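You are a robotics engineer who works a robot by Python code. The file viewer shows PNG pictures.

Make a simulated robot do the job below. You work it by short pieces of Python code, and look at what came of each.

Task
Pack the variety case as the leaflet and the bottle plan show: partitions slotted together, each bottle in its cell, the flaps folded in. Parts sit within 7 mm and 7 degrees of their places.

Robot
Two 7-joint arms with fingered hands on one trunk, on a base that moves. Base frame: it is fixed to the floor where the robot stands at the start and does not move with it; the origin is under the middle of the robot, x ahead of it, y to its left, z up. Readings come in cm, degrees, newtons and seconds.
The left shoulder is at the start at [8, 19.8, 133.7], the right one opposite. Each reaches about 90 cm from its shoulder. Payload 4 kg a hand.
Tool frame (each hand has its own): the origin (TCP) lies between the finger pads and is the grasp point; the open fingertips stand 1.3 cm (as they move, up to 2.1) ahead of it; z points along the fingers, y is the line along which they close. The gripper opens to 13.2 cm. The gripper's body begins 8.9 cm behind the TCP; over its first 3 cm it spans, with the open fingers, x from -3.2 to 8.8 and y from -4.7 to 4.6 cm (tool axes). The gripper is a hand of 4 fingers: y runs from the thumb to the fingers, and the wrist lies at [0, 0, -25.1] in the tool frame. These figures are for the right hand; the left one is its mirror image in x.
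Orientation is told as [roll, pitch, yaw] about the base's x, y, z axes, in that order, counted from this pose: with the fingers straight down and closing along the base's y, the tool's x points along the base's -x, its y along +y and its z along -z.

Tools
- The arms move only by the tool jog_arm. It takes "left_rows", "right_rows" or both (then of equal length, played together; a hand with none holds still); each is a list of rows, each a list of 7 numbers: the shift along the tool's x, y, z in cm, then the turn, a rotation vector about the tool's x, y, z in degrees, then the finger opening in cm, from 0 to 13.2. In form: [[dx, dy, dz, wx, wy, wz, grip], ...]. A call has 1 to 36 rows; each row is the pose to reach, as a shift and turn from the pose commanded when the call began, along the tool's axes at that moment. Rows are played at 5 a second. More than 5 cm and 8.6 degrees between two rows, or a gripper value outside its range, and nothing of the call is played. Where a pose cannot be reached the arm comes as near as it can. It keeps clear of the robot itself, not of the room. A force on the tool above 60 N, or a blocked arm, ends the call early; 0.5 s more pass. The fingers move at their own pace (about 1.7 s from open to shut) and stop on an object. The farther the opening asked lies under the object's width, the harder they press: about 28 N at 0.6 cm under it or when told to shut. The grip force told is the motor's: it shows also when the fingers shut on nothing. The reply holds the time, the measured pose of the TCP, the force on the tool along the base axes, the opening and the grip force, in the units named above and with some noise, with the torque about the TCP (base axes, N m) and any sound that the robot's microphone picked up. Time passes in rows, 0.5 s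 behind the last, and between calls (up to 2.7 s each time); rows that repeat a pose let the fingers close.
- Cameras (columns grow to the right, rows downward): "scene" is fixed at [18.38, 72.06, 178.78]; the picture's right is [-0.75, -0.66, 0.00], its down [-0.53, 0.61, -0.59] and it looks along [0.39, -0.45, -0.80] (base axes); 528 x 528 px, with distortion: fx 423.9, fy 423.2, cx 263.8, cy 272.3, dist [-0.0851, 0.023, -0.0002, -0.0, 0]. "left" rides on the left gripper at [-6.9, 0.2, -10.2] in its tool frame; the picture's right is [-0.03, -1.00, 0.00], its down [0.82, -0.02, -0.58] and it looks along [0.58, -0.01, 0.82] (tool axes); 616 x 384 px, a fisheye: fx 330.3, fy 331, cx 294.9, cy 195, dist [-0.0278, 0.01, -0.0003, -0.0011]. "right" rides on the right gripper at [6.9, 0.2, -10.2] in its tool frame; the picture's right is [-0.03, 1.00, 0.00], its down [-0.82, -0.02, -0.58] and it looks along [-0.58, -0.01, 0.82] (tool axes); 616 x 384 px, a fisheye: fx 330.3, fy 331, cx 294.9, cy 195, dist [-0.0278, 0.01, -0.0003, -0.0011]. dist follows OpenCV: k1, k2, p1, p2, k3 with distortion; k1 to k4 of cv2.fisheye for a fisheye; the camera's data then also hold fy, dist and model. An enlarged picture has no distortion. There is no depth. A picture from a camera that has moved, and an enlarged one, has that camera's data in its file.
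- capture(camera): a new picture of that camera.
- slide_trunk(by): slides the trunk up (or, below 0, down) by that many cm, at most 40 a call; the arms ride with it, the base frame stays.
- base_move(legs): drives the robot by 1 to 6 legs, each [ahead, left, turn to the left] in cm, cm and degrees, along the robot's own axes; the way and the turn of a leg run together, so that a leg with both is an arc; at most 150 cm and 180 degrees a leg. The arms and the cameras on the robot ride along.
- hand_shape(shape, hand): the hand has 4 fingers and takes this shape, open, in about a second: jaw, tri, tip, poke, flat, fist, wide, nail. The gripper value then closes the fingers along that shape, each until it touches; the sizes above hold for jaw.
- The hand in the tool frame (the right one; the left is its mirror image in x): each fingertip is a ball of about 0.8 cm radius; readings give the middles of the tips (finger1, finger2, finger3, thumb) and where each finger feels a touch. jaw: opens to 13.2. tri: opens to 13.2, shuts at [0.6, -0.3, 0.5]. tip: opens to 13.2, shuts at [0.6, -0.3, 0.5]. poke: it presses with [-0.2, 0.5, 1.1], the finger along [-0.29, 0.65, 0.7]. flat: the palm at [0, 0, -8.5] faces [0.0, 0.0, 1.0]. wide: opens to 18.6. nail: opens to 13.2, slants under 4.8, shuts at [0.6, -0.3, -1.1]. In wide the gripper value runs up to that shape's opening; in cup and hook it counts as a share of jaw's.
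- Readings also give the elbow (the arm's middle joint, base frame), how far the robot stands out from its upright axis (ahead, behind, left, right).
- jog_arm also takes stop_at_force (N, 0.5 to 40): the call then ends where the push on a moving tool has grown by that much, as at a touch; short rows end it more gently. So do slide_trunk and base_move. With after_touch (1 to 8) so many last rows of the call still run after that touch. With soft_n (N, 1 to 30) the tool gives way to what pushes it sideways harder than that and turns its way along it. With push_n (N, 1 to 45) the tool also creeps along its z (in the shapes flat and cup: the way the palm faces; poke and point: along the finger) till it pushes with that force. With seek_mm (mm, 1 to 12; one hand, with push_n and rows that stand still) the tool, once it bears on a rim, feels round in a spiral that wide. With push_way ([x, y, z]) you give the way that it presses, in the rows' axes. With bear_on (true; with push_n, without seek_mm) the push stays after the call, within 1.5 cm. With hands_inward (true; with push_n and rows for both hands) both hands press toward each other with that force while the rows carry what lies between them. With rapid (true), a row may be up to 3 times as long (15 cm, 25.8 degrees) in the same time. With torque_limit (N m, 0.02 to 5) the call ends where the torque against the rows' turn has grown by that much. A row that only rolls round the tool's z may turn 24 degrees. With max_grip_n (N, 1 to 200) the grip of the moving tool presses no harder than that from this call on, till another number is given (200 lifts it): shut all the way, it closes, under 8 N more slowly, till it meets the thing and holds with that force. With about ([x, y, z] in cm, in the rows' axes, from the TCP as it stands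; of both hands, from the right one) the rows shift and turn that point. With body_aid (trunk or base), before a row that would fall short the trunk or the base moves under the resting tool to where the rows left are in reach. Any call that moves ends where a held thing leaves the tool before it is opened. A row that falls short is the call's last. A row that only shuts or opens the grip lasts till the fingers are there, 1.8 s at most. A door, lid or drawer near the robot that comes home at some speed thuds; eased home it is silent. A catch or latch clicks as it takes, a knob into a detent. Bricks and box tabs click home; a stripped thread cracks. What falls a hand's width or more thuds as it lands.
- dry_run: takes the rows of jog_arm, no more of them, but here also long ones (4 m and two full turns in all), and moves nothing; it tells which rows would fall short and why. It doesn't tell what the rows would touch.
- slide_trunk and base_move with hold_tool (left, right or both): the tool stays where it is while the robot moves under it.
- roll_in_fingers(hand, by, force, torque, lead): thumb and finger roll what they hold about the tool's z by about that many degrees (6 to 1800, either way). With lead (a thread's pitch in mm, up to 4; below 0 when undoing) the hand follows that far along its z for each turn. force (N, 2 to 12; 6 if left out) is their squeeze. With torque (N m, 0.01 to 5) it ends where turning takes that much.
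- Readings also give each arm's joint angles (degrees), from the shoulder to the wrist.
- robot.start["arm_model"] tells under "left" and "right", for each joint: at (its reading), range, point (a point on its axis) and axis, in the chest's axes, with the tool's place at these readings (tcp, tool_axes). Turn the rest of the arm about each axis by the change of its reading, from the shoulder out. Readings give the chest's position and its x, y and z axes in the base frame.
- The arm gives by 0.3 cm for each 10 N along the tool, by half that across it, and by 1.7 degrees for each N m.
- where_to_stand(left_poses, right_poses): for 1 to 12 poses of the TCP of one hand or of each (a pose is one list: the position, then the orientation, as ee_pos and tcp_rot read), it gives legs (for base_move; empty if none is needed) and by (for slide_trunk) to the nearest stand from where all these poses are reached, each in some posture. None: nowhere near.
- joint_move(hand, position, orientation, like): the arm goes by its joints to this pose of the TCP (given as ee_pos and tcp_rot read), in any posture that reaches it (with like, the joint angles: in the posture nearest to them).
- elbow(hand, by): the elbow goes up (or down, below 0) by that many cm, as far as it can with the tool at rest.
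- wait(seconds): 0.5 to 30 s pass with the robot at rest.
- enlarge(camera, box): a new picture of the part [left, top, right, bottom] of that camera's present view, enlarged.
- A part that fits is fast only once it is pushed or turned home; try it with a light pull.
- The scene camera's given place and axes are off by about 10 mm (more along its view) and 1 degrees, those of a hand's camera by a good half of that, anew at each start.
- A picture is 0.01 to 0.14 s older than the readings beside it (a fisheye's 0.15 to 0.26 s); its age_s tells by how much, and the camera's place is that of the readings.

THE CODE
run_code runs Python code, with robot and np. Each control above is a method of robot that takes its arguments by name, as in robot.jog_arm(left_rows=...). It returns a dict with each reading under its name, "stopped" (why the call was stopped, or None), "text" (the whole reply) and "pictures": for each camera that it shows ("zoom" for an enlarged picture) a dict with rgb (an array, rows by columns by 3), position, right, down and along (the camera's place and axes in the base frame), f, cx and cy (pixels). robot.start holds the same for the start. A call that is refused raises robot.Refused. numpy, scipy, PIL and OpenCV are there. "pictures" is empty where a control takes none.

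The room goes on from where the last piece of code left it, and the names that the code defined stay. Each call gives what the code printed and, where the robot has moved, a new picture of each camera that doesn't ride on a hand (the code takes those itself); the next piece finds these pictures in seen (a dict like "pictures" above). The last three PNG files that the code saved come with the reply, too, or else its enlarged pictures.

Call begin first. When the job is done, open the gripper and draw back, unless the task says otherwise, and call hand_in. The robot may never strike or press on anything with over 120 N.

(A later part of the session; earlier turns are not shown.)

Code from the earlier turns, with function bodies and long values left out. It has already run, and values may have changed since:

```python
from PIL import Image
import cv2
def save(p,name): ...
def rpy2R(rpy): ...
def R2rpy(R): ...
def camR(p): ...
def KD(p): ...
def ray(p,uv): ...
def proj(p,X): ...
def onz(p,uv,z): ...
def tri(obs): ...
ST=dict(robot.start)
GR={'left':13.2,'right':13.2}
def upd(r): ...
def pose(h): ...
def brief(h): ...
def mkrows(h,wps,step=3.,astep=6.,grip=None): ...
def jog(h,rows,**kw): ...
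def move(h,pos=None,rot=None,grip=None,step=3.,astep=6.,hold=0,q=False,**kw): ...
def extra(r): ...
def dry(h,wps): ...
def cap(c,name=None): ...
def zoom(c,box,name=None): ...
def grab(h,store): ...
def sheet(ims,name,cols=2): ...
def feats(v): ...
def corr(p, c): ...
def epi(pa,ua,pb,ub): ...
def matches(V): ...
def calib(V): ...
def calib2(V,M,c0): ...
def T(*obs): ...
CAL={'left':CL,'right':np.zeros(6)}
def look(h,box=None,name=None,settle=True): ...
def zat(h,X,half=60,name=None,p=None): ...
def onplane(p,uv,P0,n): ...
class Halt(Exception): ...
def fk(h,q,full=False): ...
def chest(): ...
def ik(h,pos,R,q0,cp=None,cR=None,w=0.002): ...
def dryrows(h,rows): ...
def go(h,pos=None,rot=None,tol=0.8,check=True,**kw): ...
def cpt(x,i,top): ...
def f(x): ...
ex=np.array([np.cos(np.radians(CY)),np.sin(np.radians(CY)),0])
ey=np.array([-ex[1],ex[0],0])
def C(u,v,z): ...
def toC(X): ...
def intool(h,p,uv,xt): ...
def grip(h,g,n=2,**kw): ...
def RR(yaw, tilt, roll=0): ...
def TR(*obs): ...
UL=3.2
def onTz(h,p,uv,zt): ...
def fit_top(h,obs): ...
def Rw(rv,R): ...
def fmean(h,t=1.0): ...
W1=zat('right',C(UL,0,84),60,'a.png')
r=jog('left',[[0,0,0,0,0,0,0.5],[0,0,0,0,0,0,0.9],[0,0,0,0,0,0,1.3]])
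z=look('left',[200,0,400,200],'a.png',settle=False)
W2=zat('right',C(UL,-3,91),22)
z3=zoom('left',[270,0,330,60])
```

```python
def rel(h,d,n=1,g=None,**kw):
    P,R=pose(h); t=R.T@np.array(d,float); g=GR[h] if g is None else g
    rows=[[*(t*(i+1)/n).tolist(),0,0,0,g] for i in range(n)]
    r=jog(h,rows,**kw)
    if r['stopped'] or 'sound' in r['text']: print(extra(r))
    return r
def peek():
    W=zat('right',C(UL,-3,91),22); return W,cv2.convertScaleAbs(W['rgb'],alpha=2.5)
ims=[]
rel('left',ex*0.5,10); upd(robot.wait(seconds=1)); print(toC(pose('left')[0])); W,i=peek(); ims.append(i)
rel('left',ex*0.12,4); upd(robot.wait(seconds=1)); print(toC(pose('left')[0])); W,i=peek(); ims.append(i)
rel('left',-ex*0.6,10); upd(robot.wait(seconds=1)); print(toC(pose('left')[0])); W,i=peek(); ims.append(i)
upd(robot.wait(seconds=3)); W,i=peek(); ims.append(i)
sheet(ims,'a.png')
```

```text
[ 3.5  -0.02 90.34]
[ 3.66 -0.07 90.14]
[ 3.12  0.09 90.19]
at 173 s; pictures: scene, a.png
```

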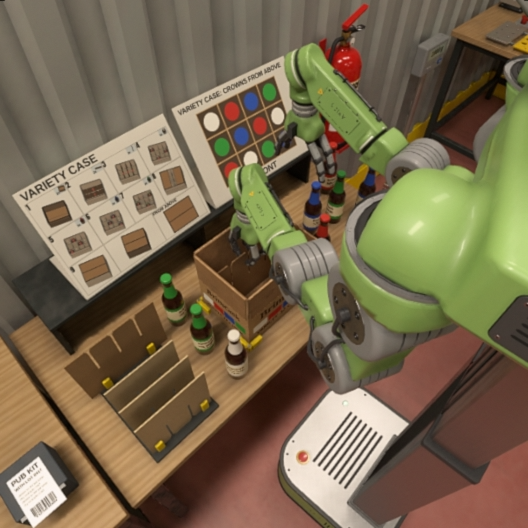

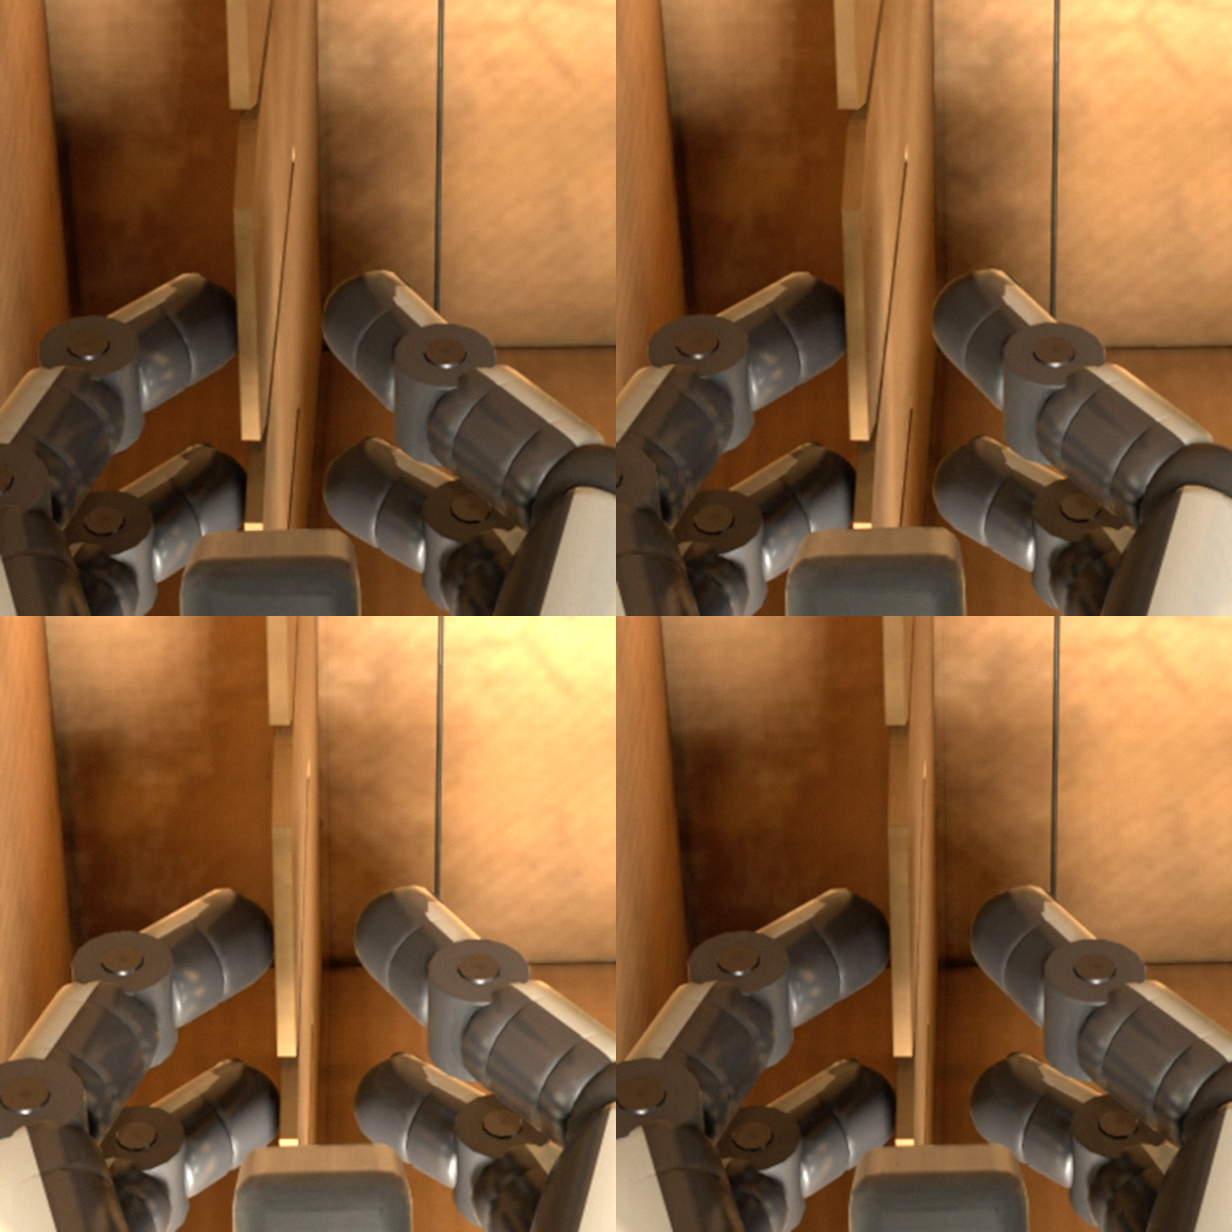

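```python
r=grip('left',0,3,max_grip_n=25)
for k in range(4):
    r=rel('left',[0,0,-0.12],2); print(extra(r)); F=fmean('left',0.7)
    if F[2]>11: break
W,i=peek(); Image.fromarray(i).save('a.png')
```

```text
left pos [67.9  20.14 90.17] rot [  1.3   0.3 -93.4] F [0.  0.4 0.2] M [ 0.   -0.03 -0.03] w 0.08 g 25.0 J [-28, 7, 63, 16, 31, -102, 57] stop None t 173.7
left joints allow a turn about the tool's z of: [240.0, -110.0]
stops so far: 2
['left_fingertips: [[-1.83, 0.62, 0.42], [1.8, 0.74, 0.37], [1.76, -0.53, 0.49], [-1.77, -0.59, 0.36]]', 'left_touch: [[-1.75, 0.18, 0.35], [1.79, 0.2, 0.4], [1.78, -0.13, 0.5], [-1.8, -0.1, 0.42]]']
left joints allow a turn about the tool's z of: [240.0, -110.0]
stops so far: 2
mean F(case axes) [-0.25 -0.82  1.1 ] M [0. 0. 0.] tcp [ 3.03  0.16 90.13] [  1.4   0.3 -93.4]
left joints allow a turn about the tool's z of: [230.0, -110.0]
stops so far: 2
mean F(case axes) [-0.5   0.07  1.8 ] M [-0.02  0.04  0.02] tcp [ 3.07  0.12 90.16] [  1.3   0.3 -93.4]
left joints allow a turn about the tool's z of: [230.0, -110.0]
stops so far: 2
mean F(case axes) [0.68 0.34 4.9 ] M [-0.03  0.01  0.  ] tcp [ 3.07  0.11 90.14] [  1.4   0.2 -93.4]
left joints allow a turn about the tool's z of: [230.0, -120.0]
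stops so far: 2
mean F(case axes) [-0.24  0.69  6.6 ] M [-0.    0.04 -0.01] tcp [ 3.11 -0.06 90.09] [  1.6   0.2 -93.4]
at 179 s; pictures: scene, a.png
```

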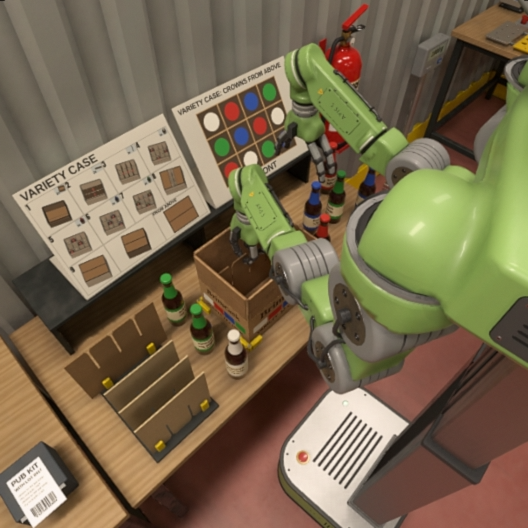

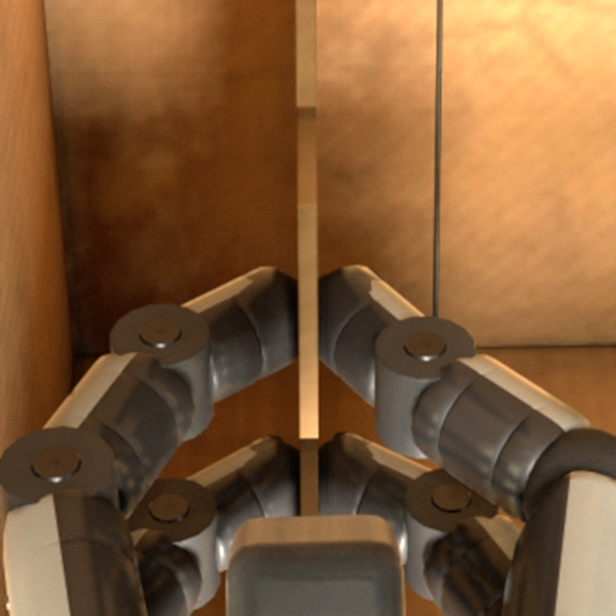

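```python
tot=0
for k in range(6):
    r=rel('left',[0,0,-0.15],2); tot+=.15; print(extra(r).split('\n')[2:]); F=fmean('left',0.7); print(ST['left_fingertips'])
    if F[2]>14: break
for k in range(12):
    r=rel('left',[0,0,0.15],2); F=fmean('left',0.7)
    if F[2]<-2 or pose('left')[0][2]>90.7: break
print(ST['left_fingertips'])
W,i=peek(); Image.fromarray(i).save('a.png')
```

```text
[]
mean F(case axes) [-1.37  1.12  9.1 ] M [-0.03  0.04  0.01] tcp [ 3.11 -0.07 90.08] [  1.6   0.2 -93.4]
[[-1.83, 0.62, 0.42], [1.8, 0.74, 0.37], [1.77, -0.66, 0.39], [-1.77, -0.59, 0.36]]
[]
mean F(case axes) [-0.06  1.1  11.4 ] M [0.01 0.02 0.03] tcp [ 3.13 -0.08 90.07] [  1.6   0.2 -93.3]
[[-1.83, 0.62, 0.42], [1.8, 0.74, 0.37], [1.77, -0.66, 0.39], [-1.77, -0.59, 0.36]]
[]
mean F(case axes) [ 0.62  1.44 13.7 ] M [-0.02  0.04 -0.04] tcp [ 3.21 -0.08 90.16] [  1.6   0.1 -93.3]
[[-1.83, 0.62, 0.42], [1.8, 0.74, 0.37], [1.77, -0.66, 0.39], [-1.77, -0.59, 0.36]]
[]
mean F(case axes) [-0.75  0.76 16.7 ] M [0.02 0.05 0.02] tcp [ 3.28  0.02 90.02] [  1.7   0.1 -93.3]
[[-1.83, 0.62, 0.42], [1.8, 0.74, 0.37], [1.77, -0.66, 0.39], [-1.77, -0.59, 0.36]]
mean F(case axes) [ 0.03  1.2  13.8 ] M [-0.03 -0.   -0.02] tcp [ 3.19  0.04 89.99] [  1.6   0.1 -93.3]
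mean F(case axes) [-0.02  0.4  11.8 ] M [-0.01  0.04  0.04] tcp [ 3.21  0.04 90.  ] [  1.6   0.1 -93.3]
mean F(case axes) [-0.43  0.48  9.4 ] M [-0.02 -0.   -0.01] tcp [ 3.16  0.05 90.  ] [  1.5   0.2 -93.3]
mean F(case axes) [-0.75  0.86  5.8 ] M [-0.05 -0.    0.  ] tcp [ 3.12  0.1  90.14] [  1.5   0.2 -93.3]
mean F(case axes) [ 0.53 -0.47  3.7 ] M [-0.04  0.01  0.01] tcp [ 3.03 -0.05 90.19] [  1.4   0.3 -93.5]
mean F(case axes) [-0.13  0.49  2.4 ] M [-0.04 -0.    0.01] tcp [ 3.08 -0.05 90.2 ] [  1.4   0.3 -93.5]
mean F(case axes) [-0.3  -0.02  0.9 ] M [ 0.03 -0.03  0.03] tcp [ 3.1   0.09 90.3 ] [  1.3   0.4 -93.5]
mean F(case axes) [-0.69 -0.24 -0.4 ] M [ 0.02  0.02 -0.02] tcp [ 3.03  0.03 90.4 ] [  1.3   0.4 -93.5]
mean F(case axes) [-0.79 -0.25 -0.6 ] M [ 0.    0.   -0.01] tcp [ 3.01  0.02 90.48] [  1.3   0.4 -93.5]
mean F(case axes) [ 0.   0.  -0.1] M [-0.05 -0.   -0.01] tcp [ 3.05  0.01 90.74] [  1.3   0.3 -93.5]
[[-1.83, 0.62, 0.42], [1.81, 0.62, 0.48], [1.77, -0.66, 0.39], [-1.77, -0.59, 0.36]]
at 197 s; pictures: scene, a.png
```

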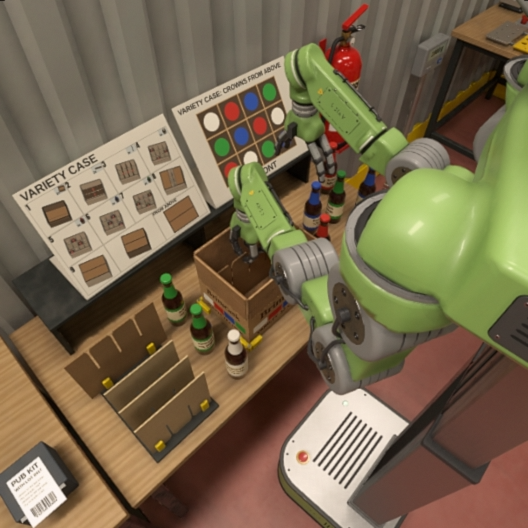

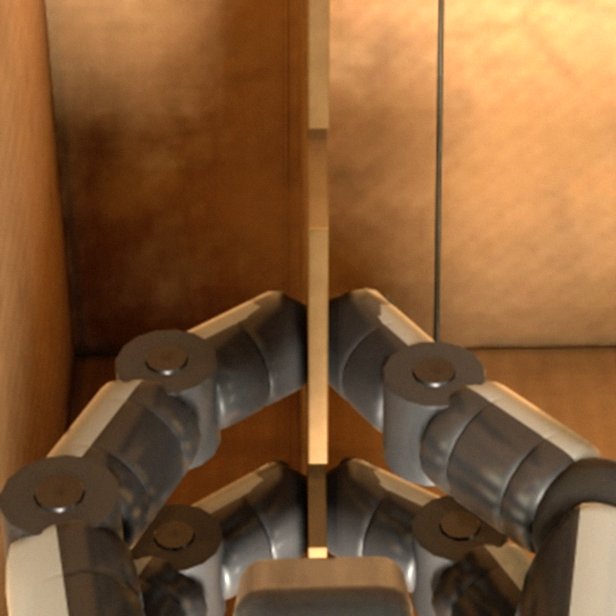

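```python
def bright(im,a=2.5): return cv2.convertScaleAbs(im,alpha=a)
def marks(p,im,pts,col=(255,0,0)):
    im=im.copy()
    for X in pts:
        u=proj(p,X)
        if np.all(np.abs(u)<5000): cv2.drawMarker(im,(int(round(u[0])),int(round(u[1]))),col,cv2.MARKER_CROSS,8,1)
    return im
z3=corr(zoom('left',[270,0,330,60]),CAL['left']); Image.fromarray(bright(z3['rgb'],3)).save('a.png')
z=look('left',[200,0,400,200],settle=False); Image.fromarray(bright(z['rgb'],3)).save('b.png')
print(toC(onz(W,[(302,100),(318,100),(318,430)],73.0)),toC(onz(W,[(318,100),(318,430)],91.7)))
```

```text
[[ 3.47  4.64 73.  ]
 [ 3.09  4.65 73.  ]
 [ 3.26 15.04 73.  ]] [[ 3.02 -7.39 91.7 ]
 [ 3.12 -1.14 91.7 ]]
at 197 s; pictures: a.png, b.png
```

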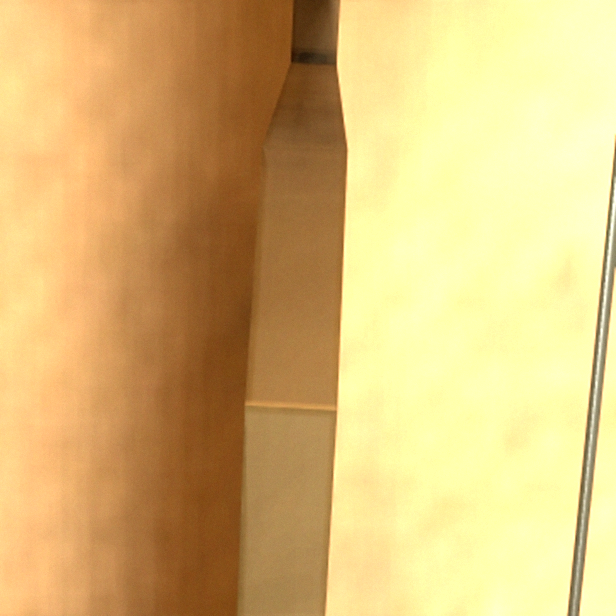

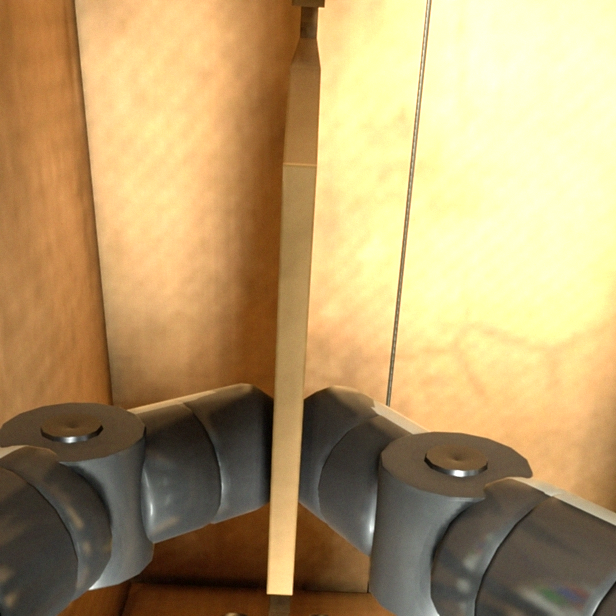

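```python
zt=pose('left')[0][2]+1.1
a=toC(onz(z3,[(291,63),(337,65)],zt-9.3));b=toC(onz(z3,[(264,148),(347,151)],zt-1.3));c=toC(onz(z3,[(246,405),(336,408)],zt))
print(a,b,c,sep='\n'); print('lean deg (top to +u)',np.degrees((c[:,0].mean()-a[:,0].mean())/9.3),'seam',toC(onz(z3,[(614,165),(577,610)],72.6)), 'cam',toC(z3['position']))
print(toC(onz(z,[(300,164),(280,594)],zt)))
```

```text
[[ 3.14 -5.92 82.54]
 [ 2.84 -5.92 82.54]]
[[ 3.07 -5.95 90.54]
 [ 2.77 -5.95 90.54]]
[[ 3.07 -5.31 91.84]
 [ 2.77 -5.32 91.84]]
lean deg (top to +u) -0.44562420651340007 seam [[ 0.01 -4.8  72.6 ]
 [-0.07 -0.51 72.6 ]] cam [  2.78  -6.56 100.25]
[[ 2.92 -5.32 91.84]
 [ 3.   -0.65 91.84]]
at 197 s; pictures: none, as the robot has not moved
```

```python
rel('left',[0,0,-0.45],5); fmean('left',1)
rel('left',ex*0.18,3); fmean('left',1)
for gN in (8,3,1):
    r=jog('left',[[0,0,0,0,0,0,0]]*3,max_grip_n=gN); brief('left'); print(ST['left_fingertips'])
fmean('left',1)
z3=corr(zoom('left',[270,0,330,60]),CAL['left']); W,i=peek(); sheet([bright(z3['rgb'],3),i],'a.png')
```

```text
mean F(case axes) [ 0.36 -1.08  0.4 ] M [-0.01  0.01 -0.02] tcp [ 3.02 -0.04 90.31] [  1.3   0.4 -93.5]
mean F(case axes) [0.28 0.42 0.5 ] M [ 0.03  0.02 -0.02] tcp [ 3.22  0.01 90.16] [  1.3   0.4 -93.5]
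left pos [68.   20.05 90.17] rot [  1.3   0.4 -93.5] F [0.  0.2 0.6] M [-0.02  0.01  0.02] w 0.0 g 9.0 J [-28, 8, 63, 16, 31, -102, 57] stop None t 202.2
[[-1.83, 0.62, 0.42], [1.78, 0.68, 0.42], [1.81, -0.72, 0.52], [-1.84, -0.86, 0.56]]
left pos [67.99 20.05 90.17] rot [  1.3   0.3 -93.5] F [-0.1 -0.6 -0.1] M [-0.01  0.   -0.03] w 0.0 g 2.8 J [-28, 8, 63, 16, 31, -102, 57] stop None t 203.3
[[-1.74, 0.73, 0.51], [1.84, 0.83, 0.47], [1.79, -0.79, 0.58], [-1.84, -0.81, 0.53]]
left pos [68.   20.05 90.16] rot [  1.3   0.4 -93.5] F [-0.4  0.1 -0.3] M [-0.03  0.01 -0.01] w 0.11 g 1.1 J [-28, 8, 62, 16, 31, -102, 57] stop None t 204.3
[[-1.76, 0.83, 0.44], [1.84, 0.83, 0.47], [1.79, -0.79, 0.58], [-1.83, -0.85, 0.53]]
mean F(case axes) [-0.63  0.56 -0.5 ] M [-0.01  0.01  0.02] tcp [ 3.23  0.01 90.16] [  1.3   0.4 -93.5]
at 205 s; pictures: scene, a.png
```

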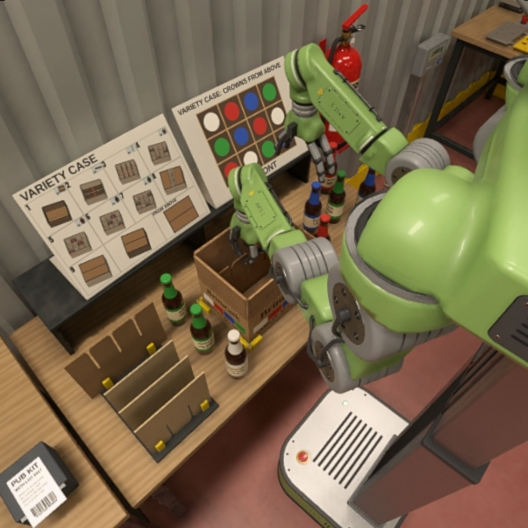

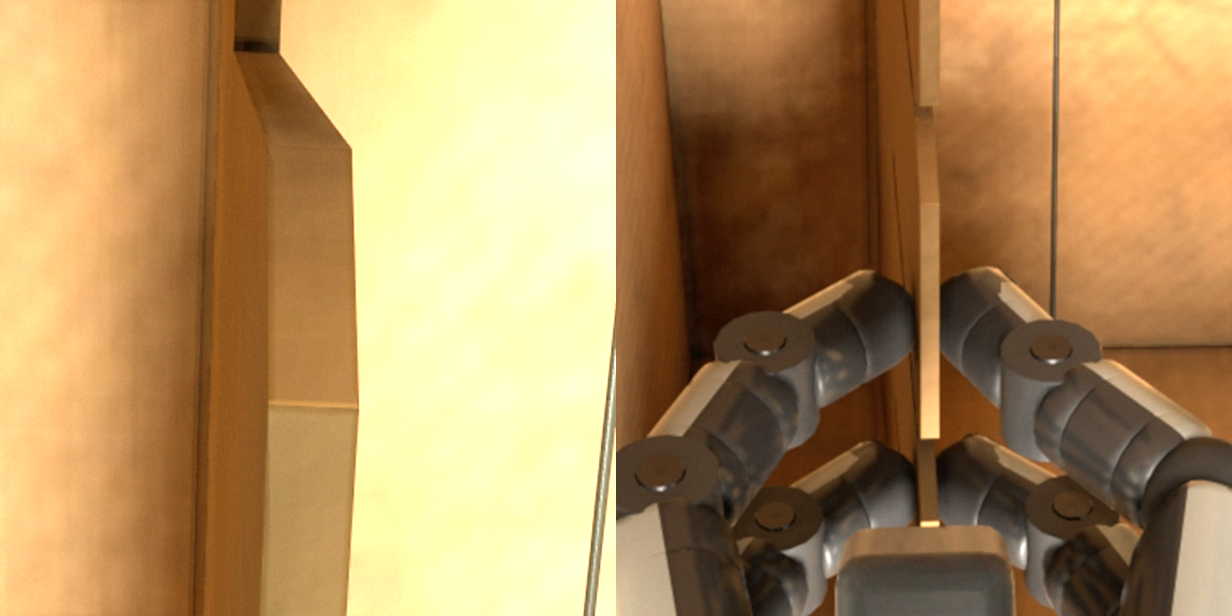

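```python
print(toC(onz(W,[(263,100),(270,300)],72.6)),toC(onz(W,[(313,100),(314,430)],91.3)))
rel('left',[0,0,0.5],4); fmean('left',1)
z3=corr(zoom('left',[270,0,330,60]),CAL['left']); W,i=peek(); sheet([bright(z3['rgb'],3),i],'a.png')
```

```text
[[ 4.43  4.88 72.6 ]
 [ 4.43 11.01 72.6 ]] [[ 3.09 -7.13 91.3 ]
 [ 3.19 -0.79 91.3 ]]
mean F(case axes) [-0.26 -0.62 -1.  ] M [-0.    0.02  0.04] tcp [ 3.24 -0.   90.68] [  1.3   0.4 -93.5]
at 208 s; pictures: scene, a.png
```

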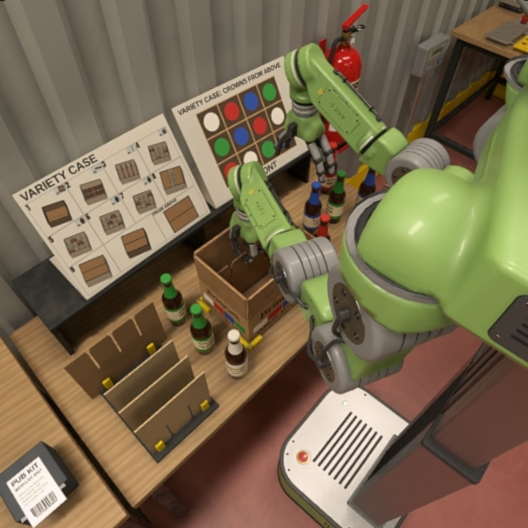

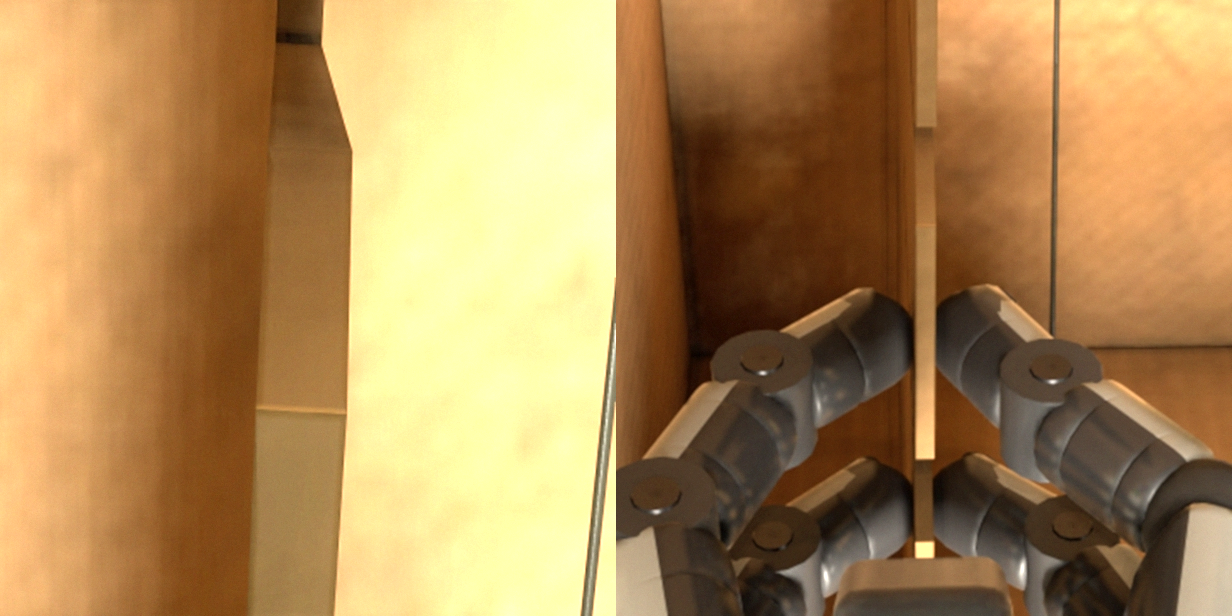

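```python
def turn(h,rv,d=(0,0,0),n=4,**kw):
    P,R=pose(h); t=R.T@np.array(d,float); w=R.T@np.array(rv,float)
    rows=[[*(t*(i+1)/n).tolist(),*(w*(i+1)/n).tolist(),GR[h]] for i in range(n)]
    r=jog(h,rows,**kw)
    if r['stopped'] or 'sound' in r['text']: print(extra(r))
    return r
def lean(z3,a,c,zt):
    a=toC(onz(z3,a,zt-9.3)).mean(0); c=toC(onz(z3,c,zt)).mean(0)
    print('top u %.2f  slot u %.2f  foot u %.2f  lean %.2f'%(c[0],a[0],c[0]+(a[0]-c[0])*18.6/9.3,np.degrees((c[0]-a[0])/9.3)))
lean(z3,[(276,43),(321,45)],[(257,408),(347,412)],pose('left')[0][2]+1.1)
turn('left',ey*1.8); fmean('left',2)
z3=corr(zoom('left',[270,0,330,60]),CAL['left']); W,i=peek(); sheet([bright(z3['rgb'],3),i],'a.png')
```

```text
top u 3.15  slot u 3.36  foot u 3.57  lean -1.30
mean F(case axes) [-0.69 -0.14 -0.6 ] M [-0.02 -0.    0.  ] tcp [ 3.3  -0.08 90.77] [ -0.4   0.2 -93.4]
at 211 s; pictures: scene, a.png
```

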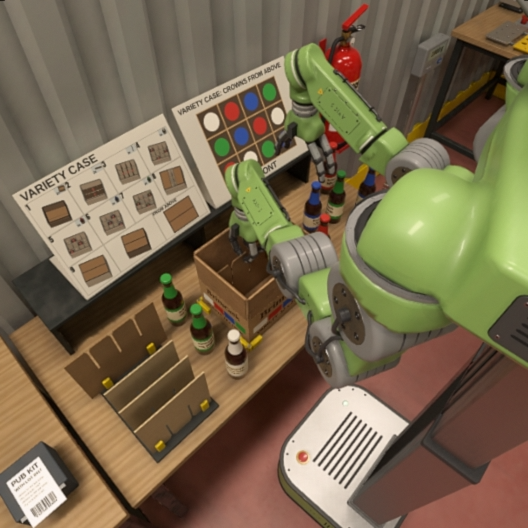

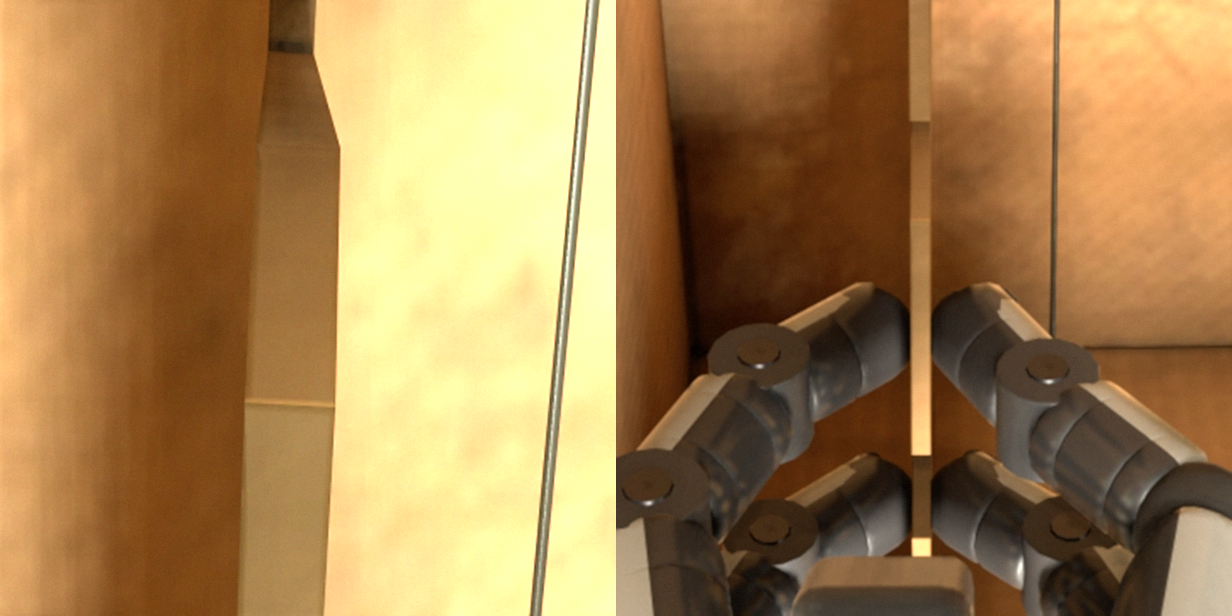

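```python
lean(z3,[(268,51),(314,53)],[(245,402),(335,406)],pose('left')[0][2]+1.0)
print(toC(onz(W,[(304,100),(305,430)],91.7)))
rel('left',[0,0,-0.6],8); fmean('left',1)
z3=corr(zoom('left',[270,0,330,60]),CAL['left']); W,i=peek(); sheet([bright(z3['rgb'],3),i],'a.png')
```

```text
top u 3.30  slot u 3.25  foot u 3.20  lean 0.33
[[ 3.22 -7.4  91.7 ]
 [ 3.33 -1.15 91.7 ]]
mean F(case axes) [-0.32 -1.32  1.9 ] M [0.04 0.02 0.  ] tcp [ 3.21  0.19 90.19] [ -0.4   0.2 -93.4]
at 214 s; pictures: scene, a.png
```

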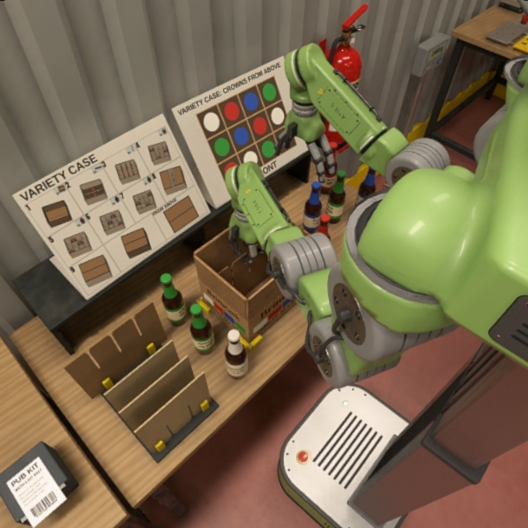

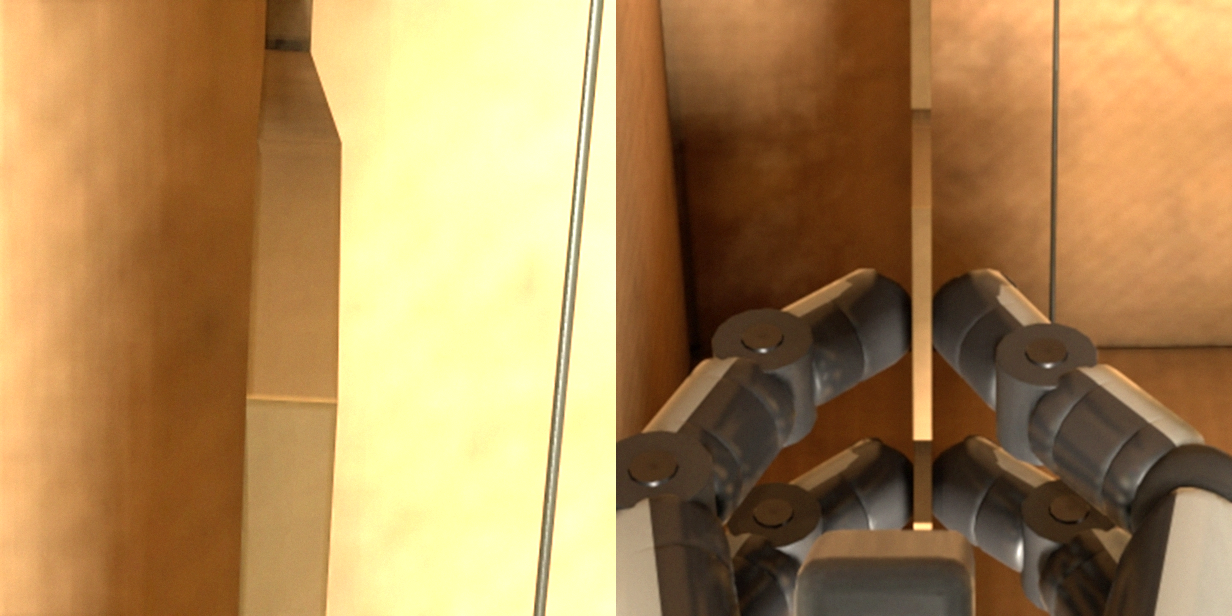

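```python
lean(z3,[(265,49),(311,51)],[(247,398),(337,402)],91.3)
rel('left',[0,0,0.06],2); fmean('left',1)
r=jog('left',[[0,0,0,0,0,0,float(g)] for g in np.arange(0.05,1.01,0.04)]); brief('left'); print(extra(r))
z3=corr(zoom('left',[270,0,330,60]),CAL['left']); W,i=peek(); ims=[bright(z3['rgb'],3),i]
upd(robot.wait(seconds=4))
z3=corr(zoom('left',[270,0,330,60]),CAL['left']); W,i=peek(); sheet(ims+[bright(z3['rgb'],3),i],'a.png')
```

```text
top u 3.20  slot u 3.17  foot u 3.14  lean 0.18
mean F(case axes) [ 0.76 -1.06  3.  ] M [-0.03 -0.01  0.02] tcp [ 3.21  0.19 90.19] [ -0.4   0.2 -93.4]
left pos [68.02 20.2  90.16] rot [ -0.4   0.2 -93.4] F [-0.7 -0.7  0.1] M [-0.01  0.   -0.01] w 0.81 g 0.1 J [-28, 10, 61, 14, 32, -103, 57] stop None t 220.1
left joints allow a turn about the tool's z of: [240.0, -110.0]
stops so far: 2
at 224 s; pictures: scene, a.png
```

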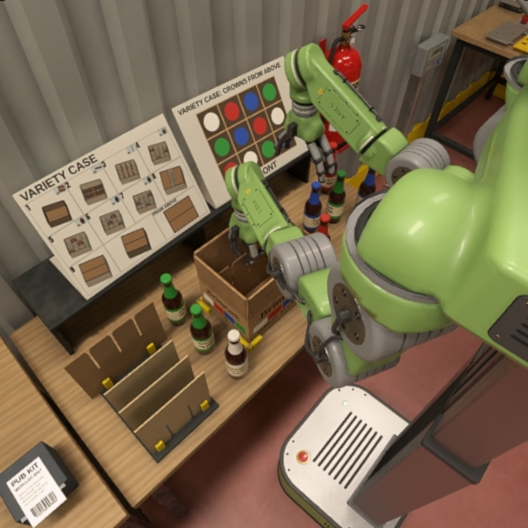

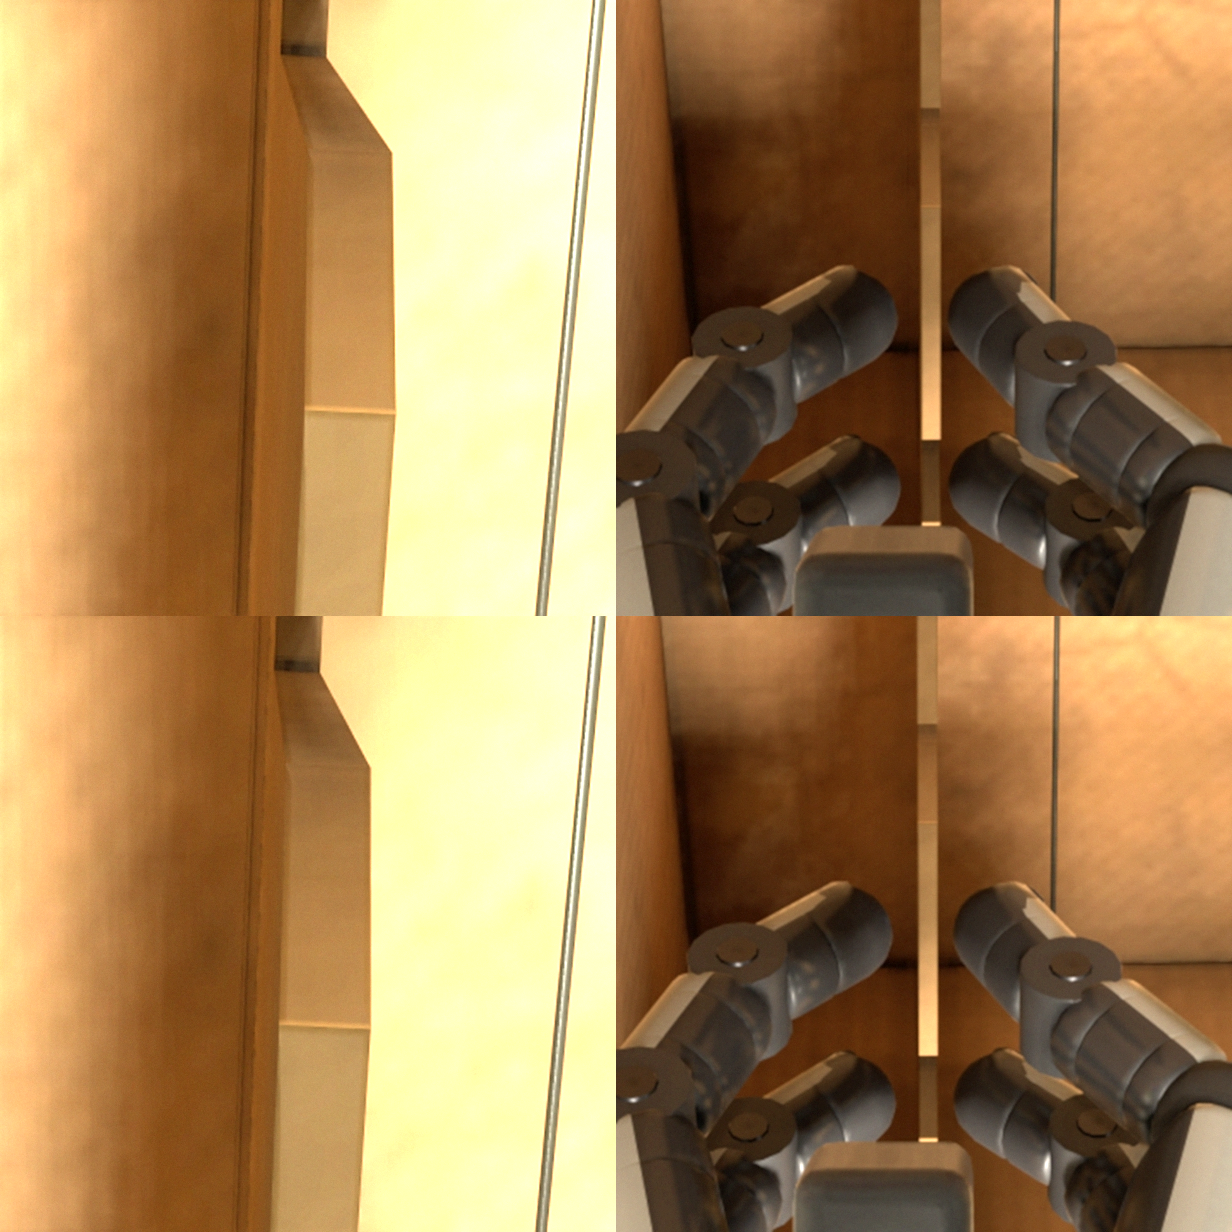

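```python
upd(robot.wait(seconds=3))
r=jog('left',[[0,0,0,0,0,0,1.5]]*2)
rel('left',[0,0,4],12); rel('left',[0,0,10],6); brief('left')
z=look('left',[200,0,400,200]); W,i=peek(); sheet([bright(z['rgb'],2),i],'a.png')
```

```text
left pos [ 67.84  20.04 104.31] rot [ -0.3   0.2 -93.4] F [ 0.  -0.7  0.5] M [-0.01  0.03  0.  ] w 1.27 g 0.0 J [-28, 10, 83, 7, 43, -124, 68] stop None t 232.3
at 233 s; pictures: scene, a.png
```

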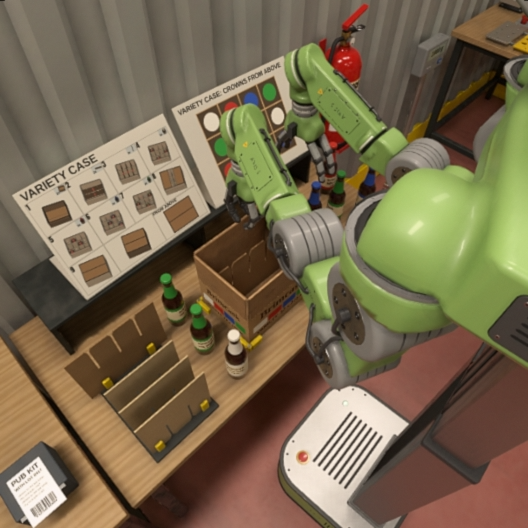

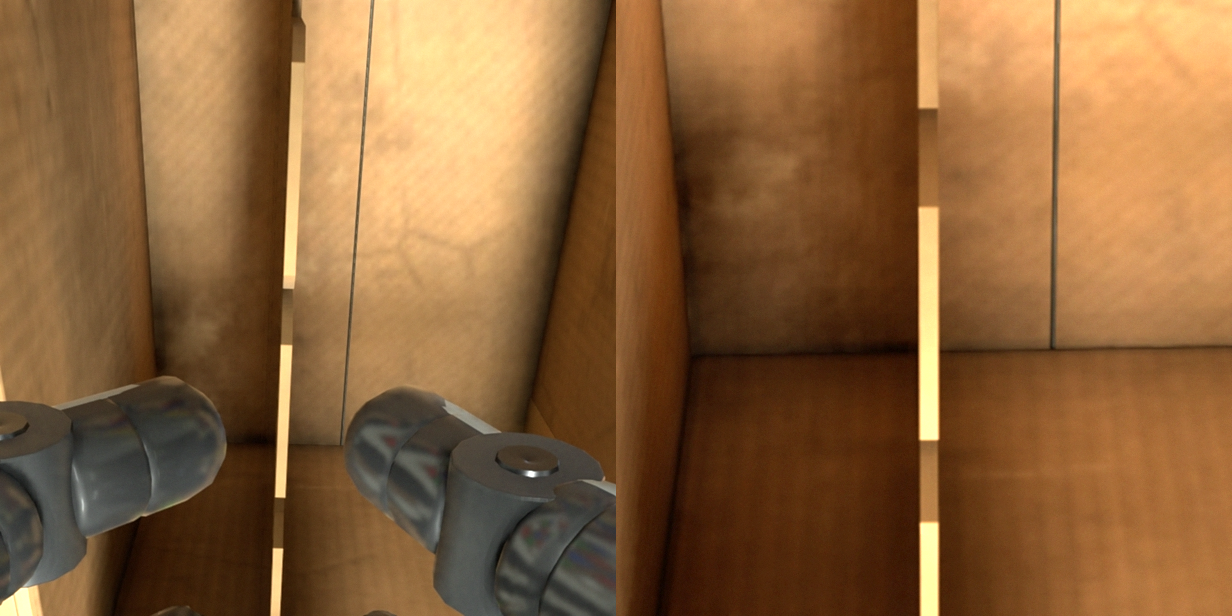

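```python
print(toC(onz(z,[(297,62),(288,289),(286,345),(280,497),(278,548)],91.2)))
print(toC(onz(W,[(311,108),(312,207),(313,440),(313,522)],91.2)))
go('left',[70,40,106],[0,0,-93.3],grip=2.2)
go('left',[75.7,59.7,102],[0,0,-93.3])
go('left',[75.7,59.7,95],[0,0,-93.3])
z=look('left',[200,0,400,200]); z2=look('left',[200,150,400,350],settle=False); sheet([z['rgb'],z2['rgb']],'a.png')
```

```text
[[ 3.08 -5.34 91.2 ]
 [ 3.15 -0.34 91.2 ]
 [ 3.17  1.13 91.2 ]
 [ 3.23  5.77 91.2 ]
 [ 3.26  7.59 91.2 ]]
[[ 3.12 -6.94 91.2 ]
 [ 3.14 -5.14 91.2 ]
 [ 3.21 -0.51 91.2 ]
 [ 3.24  1.27 91.2 ]]
left pos [ 70.16  40.04 105.9 ] rot [ -0.3  -0.1 -93.5] F [-0.5  0.7  0.1] M [-0.02 -0.03 -0.02] w 1.98 g 0.1 J [-4, -2, 95, 11, 47, -130, 48] stop None t 235.1
left pos [ 75.82  59.66 102.03] rot [  0.1   0.3 -93. ] F [-0.4  0.2 -0.1] M [0.03 0.02 0.  ] w 1.98 g 0.1 J [17, 23, 63, 11, 40, -119, 20] stop None t 237.5
left pos [75.58 59.52 94.93] rot [ -0.1  -0.3 -93.6] F [-0.8  0.3  1.2] M [ 0.03 -0.01 -0.01] w 1.98 g 0.0 J [18, 23, 53, 13, 35, -109, 14] stop None t 238.6
at 239 s; pictures: scene, a.png
```

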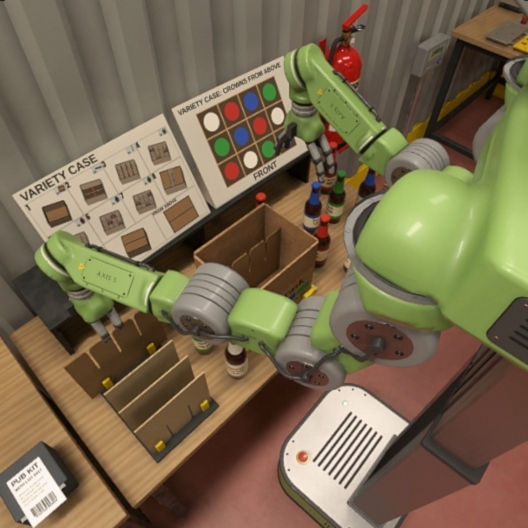

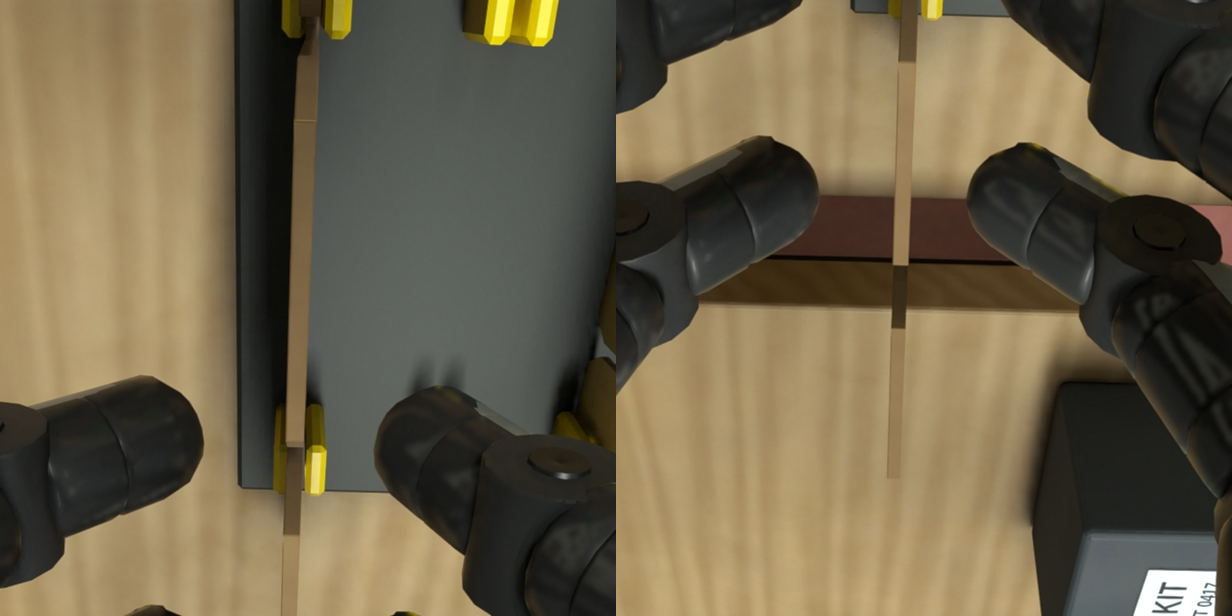

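```python
A=onz(z,[(305,121),(295,446),(292,534)],91.8); B_=onz(z2,[(291,62),(285,265),(283,328),(277,478)],91.8); print(A,B_,pose('left')[0])
cen=(A[1]+A[2])/2; print(cen)
go('left',[cen[0]-0.05,cen[1],90.7],[0,0,-93.3],step=1.5,stop_at_force=6)
r=grip('left',0,3,max_grip_n=10)
G0=pose('left')
go('left',G0[0]+[0,0,5],step=1,stop_at_force=8)
go('left',[75,59.7,114.6],[0,0,-93.3],step=2.5)
z=look('left',[200,0,400,200]); z2=look('left',[200,130,400,330],settle=False); sheet([z['rgb'],z2['rgb']],'a.png')
```

```text
[[75.1  54.27 91.8 ]
 [75.36 58.89 91.8 ]
 [75.45 60.55 91.8 ]] [[75.47 60.57 91.8 ]
 [75.72 65.11 91.8 ]
 [75.82 66.86 91.8 ]
 [76.14 71.98 91.8 ]] [75.7  59.57 95.01]
[75.41 59.72 91.8 ]
left pos [75.41 59.84 90.72] rot [  0.    0.2 -93.4] F [-0.4  0.1 -0.6] M [ 0.03 -0.01  0.01] w 1.98 g 0.0 J [18, 24, 46, 15, 31, -102, 11] stop None t 241.2
left pos [75.42 59.85 90.74] rot [  0.1   0.3 -93.4] F [ 0.5 -0.1  0.2] M [0.04 0.02 0.05] w 0.08 g 9.9 J [18, 24, 46, 15, 31, -102, 11] stop None t 242.8
left joints allow a turn about the tool's z of: [190.0, -160.0]
stops so far: 2
['left_fingertips: [[-1.79, 0.73, 0.54], [1.78, 0.68, 0.53], [1.75, -0.66, 0.53], [-1.78, -0.72, 0.44]]', 'left_touch: [[-1.77, 0.24, 0.48], [1.72, 0.26, 0.49], [1.81, -0.1, 0.51], [-1.9, -0.14, 0.38]]']
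left pos [75.3  59.78 95.8 ] rot [  0.1   0.3 -93.4] F [-0.3  0.1 -0.6] M [ 0.01 -0.01 -0.02] w 0.11 g 10.5 J [18, 22, 56, 13, 35, -110, 14] stop None t 245.2
left pos [ 75.15  59.66 114.57] rot [ -0.1   0.1 -93.1] F [-0.2 -0.1 -0.2] M [ 0.01  0.   -0.02] w 0.12 g 10.3 J [18, 30, 77, 1, 52, -138, 32] stop None t 247.2
at 248 s; pictures: scene, a.png
```

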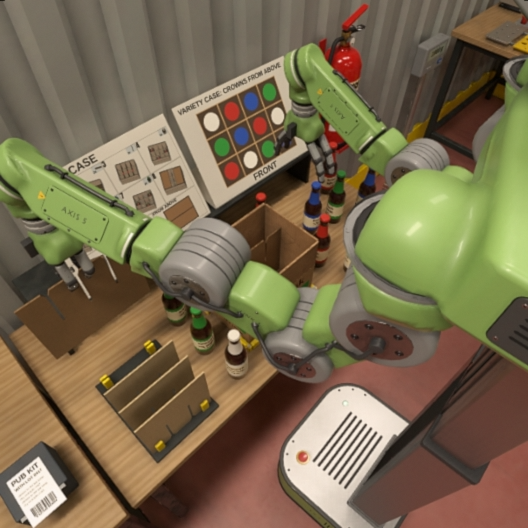

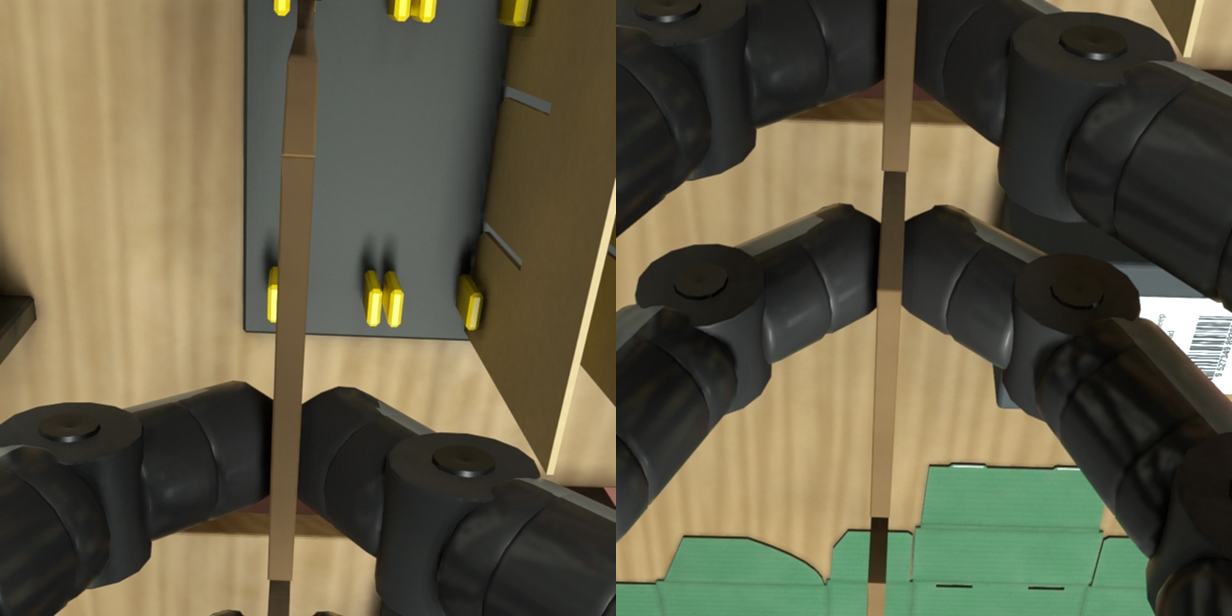

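```python
xx=fit_top('left',[(z,-5.48,(299,156)),(z,-0.92,(280,580)),(z2,-0.92,(279,171)),(z2,0.92,(274,290)),(z2,5.48,(264,517)),(z2,7.32,(261,583))])
for c in [(C(-3.0,-20,110),RR(86.64,5)),(C(-3.0,-20,106),RR(86.64,5)),(C(-0.5,-20,110),RR(86.64,5,15)),(C(-0.5,-20,110),RR(86.64,5,-15))]:
    print(c[1][:,2],toC(c[0]+c[1]@[6.9,.2,-10.2]),dry('right',[c])[:150])
print(dryrows('left',mkrows('left',[([72,42,114.6],[0,0,-93.36]),(C(-3.2,0,114.6),[0,0,-93.36])])))
print(ST['trunk travel left (down, up)'])
```

```text
centre in tool [ 0.05 -0.   -1.21] pitch,yaw deg [0.58 0.73] res [-0.    0.01  0.   -0.02  0.   -0.02 -0.    0.04 -0.   -0.01 -0.    0.01  0.02]
[-0.01 -0.09 -1.  ] [ -3.2  -25.98 120.76] right hand would fall short: row 1 (row 1: joint 3, 6 at its end (1 is at the shoulder); short by 3.1 cm and 0.0 degrees; no clear posture reaches the
[-0.01 -0.09 -1.  ] [ -3.2  -25.98 116.76] every row is in reach
right fingertips at the last pose, as now bent (base frame): [[53.2, -1.1, 105.5], [53.4, 2.5, 105.2], [68.2, 1.5, 105.3], [68.0
[ 0.25 -0.1  -0.96] [ -3.48 -25.98 120.34] every row is in reach
right fingertips at the last pose, as now bent (base frame): [[56.0, -1.3, 107.7], [56.4, 2.3, 107.3], [70.6, 1.4, 111.2], [70.3
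[-0.26 -0.07 -0.96] [  2.09 -25.98 120.45] right hand would fall short: row 1 (row 1: joint 3, 6 at its end (1 is at the shoulder); short by 2.4 cm and 9.0 degrees; no clear posture reaches the
(False, 'left hand would fall short: row 10, 11, 12, 13, 14 (row 10: joint 3, 6 at its end (1 is at the shoulder); short by 1.1 cm and 0.0 degrees; no clear posture reaches the last pose from here; it does with the base -7.1 cm ahead and 7.1 to the left; it does with the tool turned by [10.0, -11.0, 0.0] degrees about the base axes; with body_aid the robot looks for a place from which the rows are in reach)')
[-81.2, 2.8]
at 248 s; pictures: scene
```

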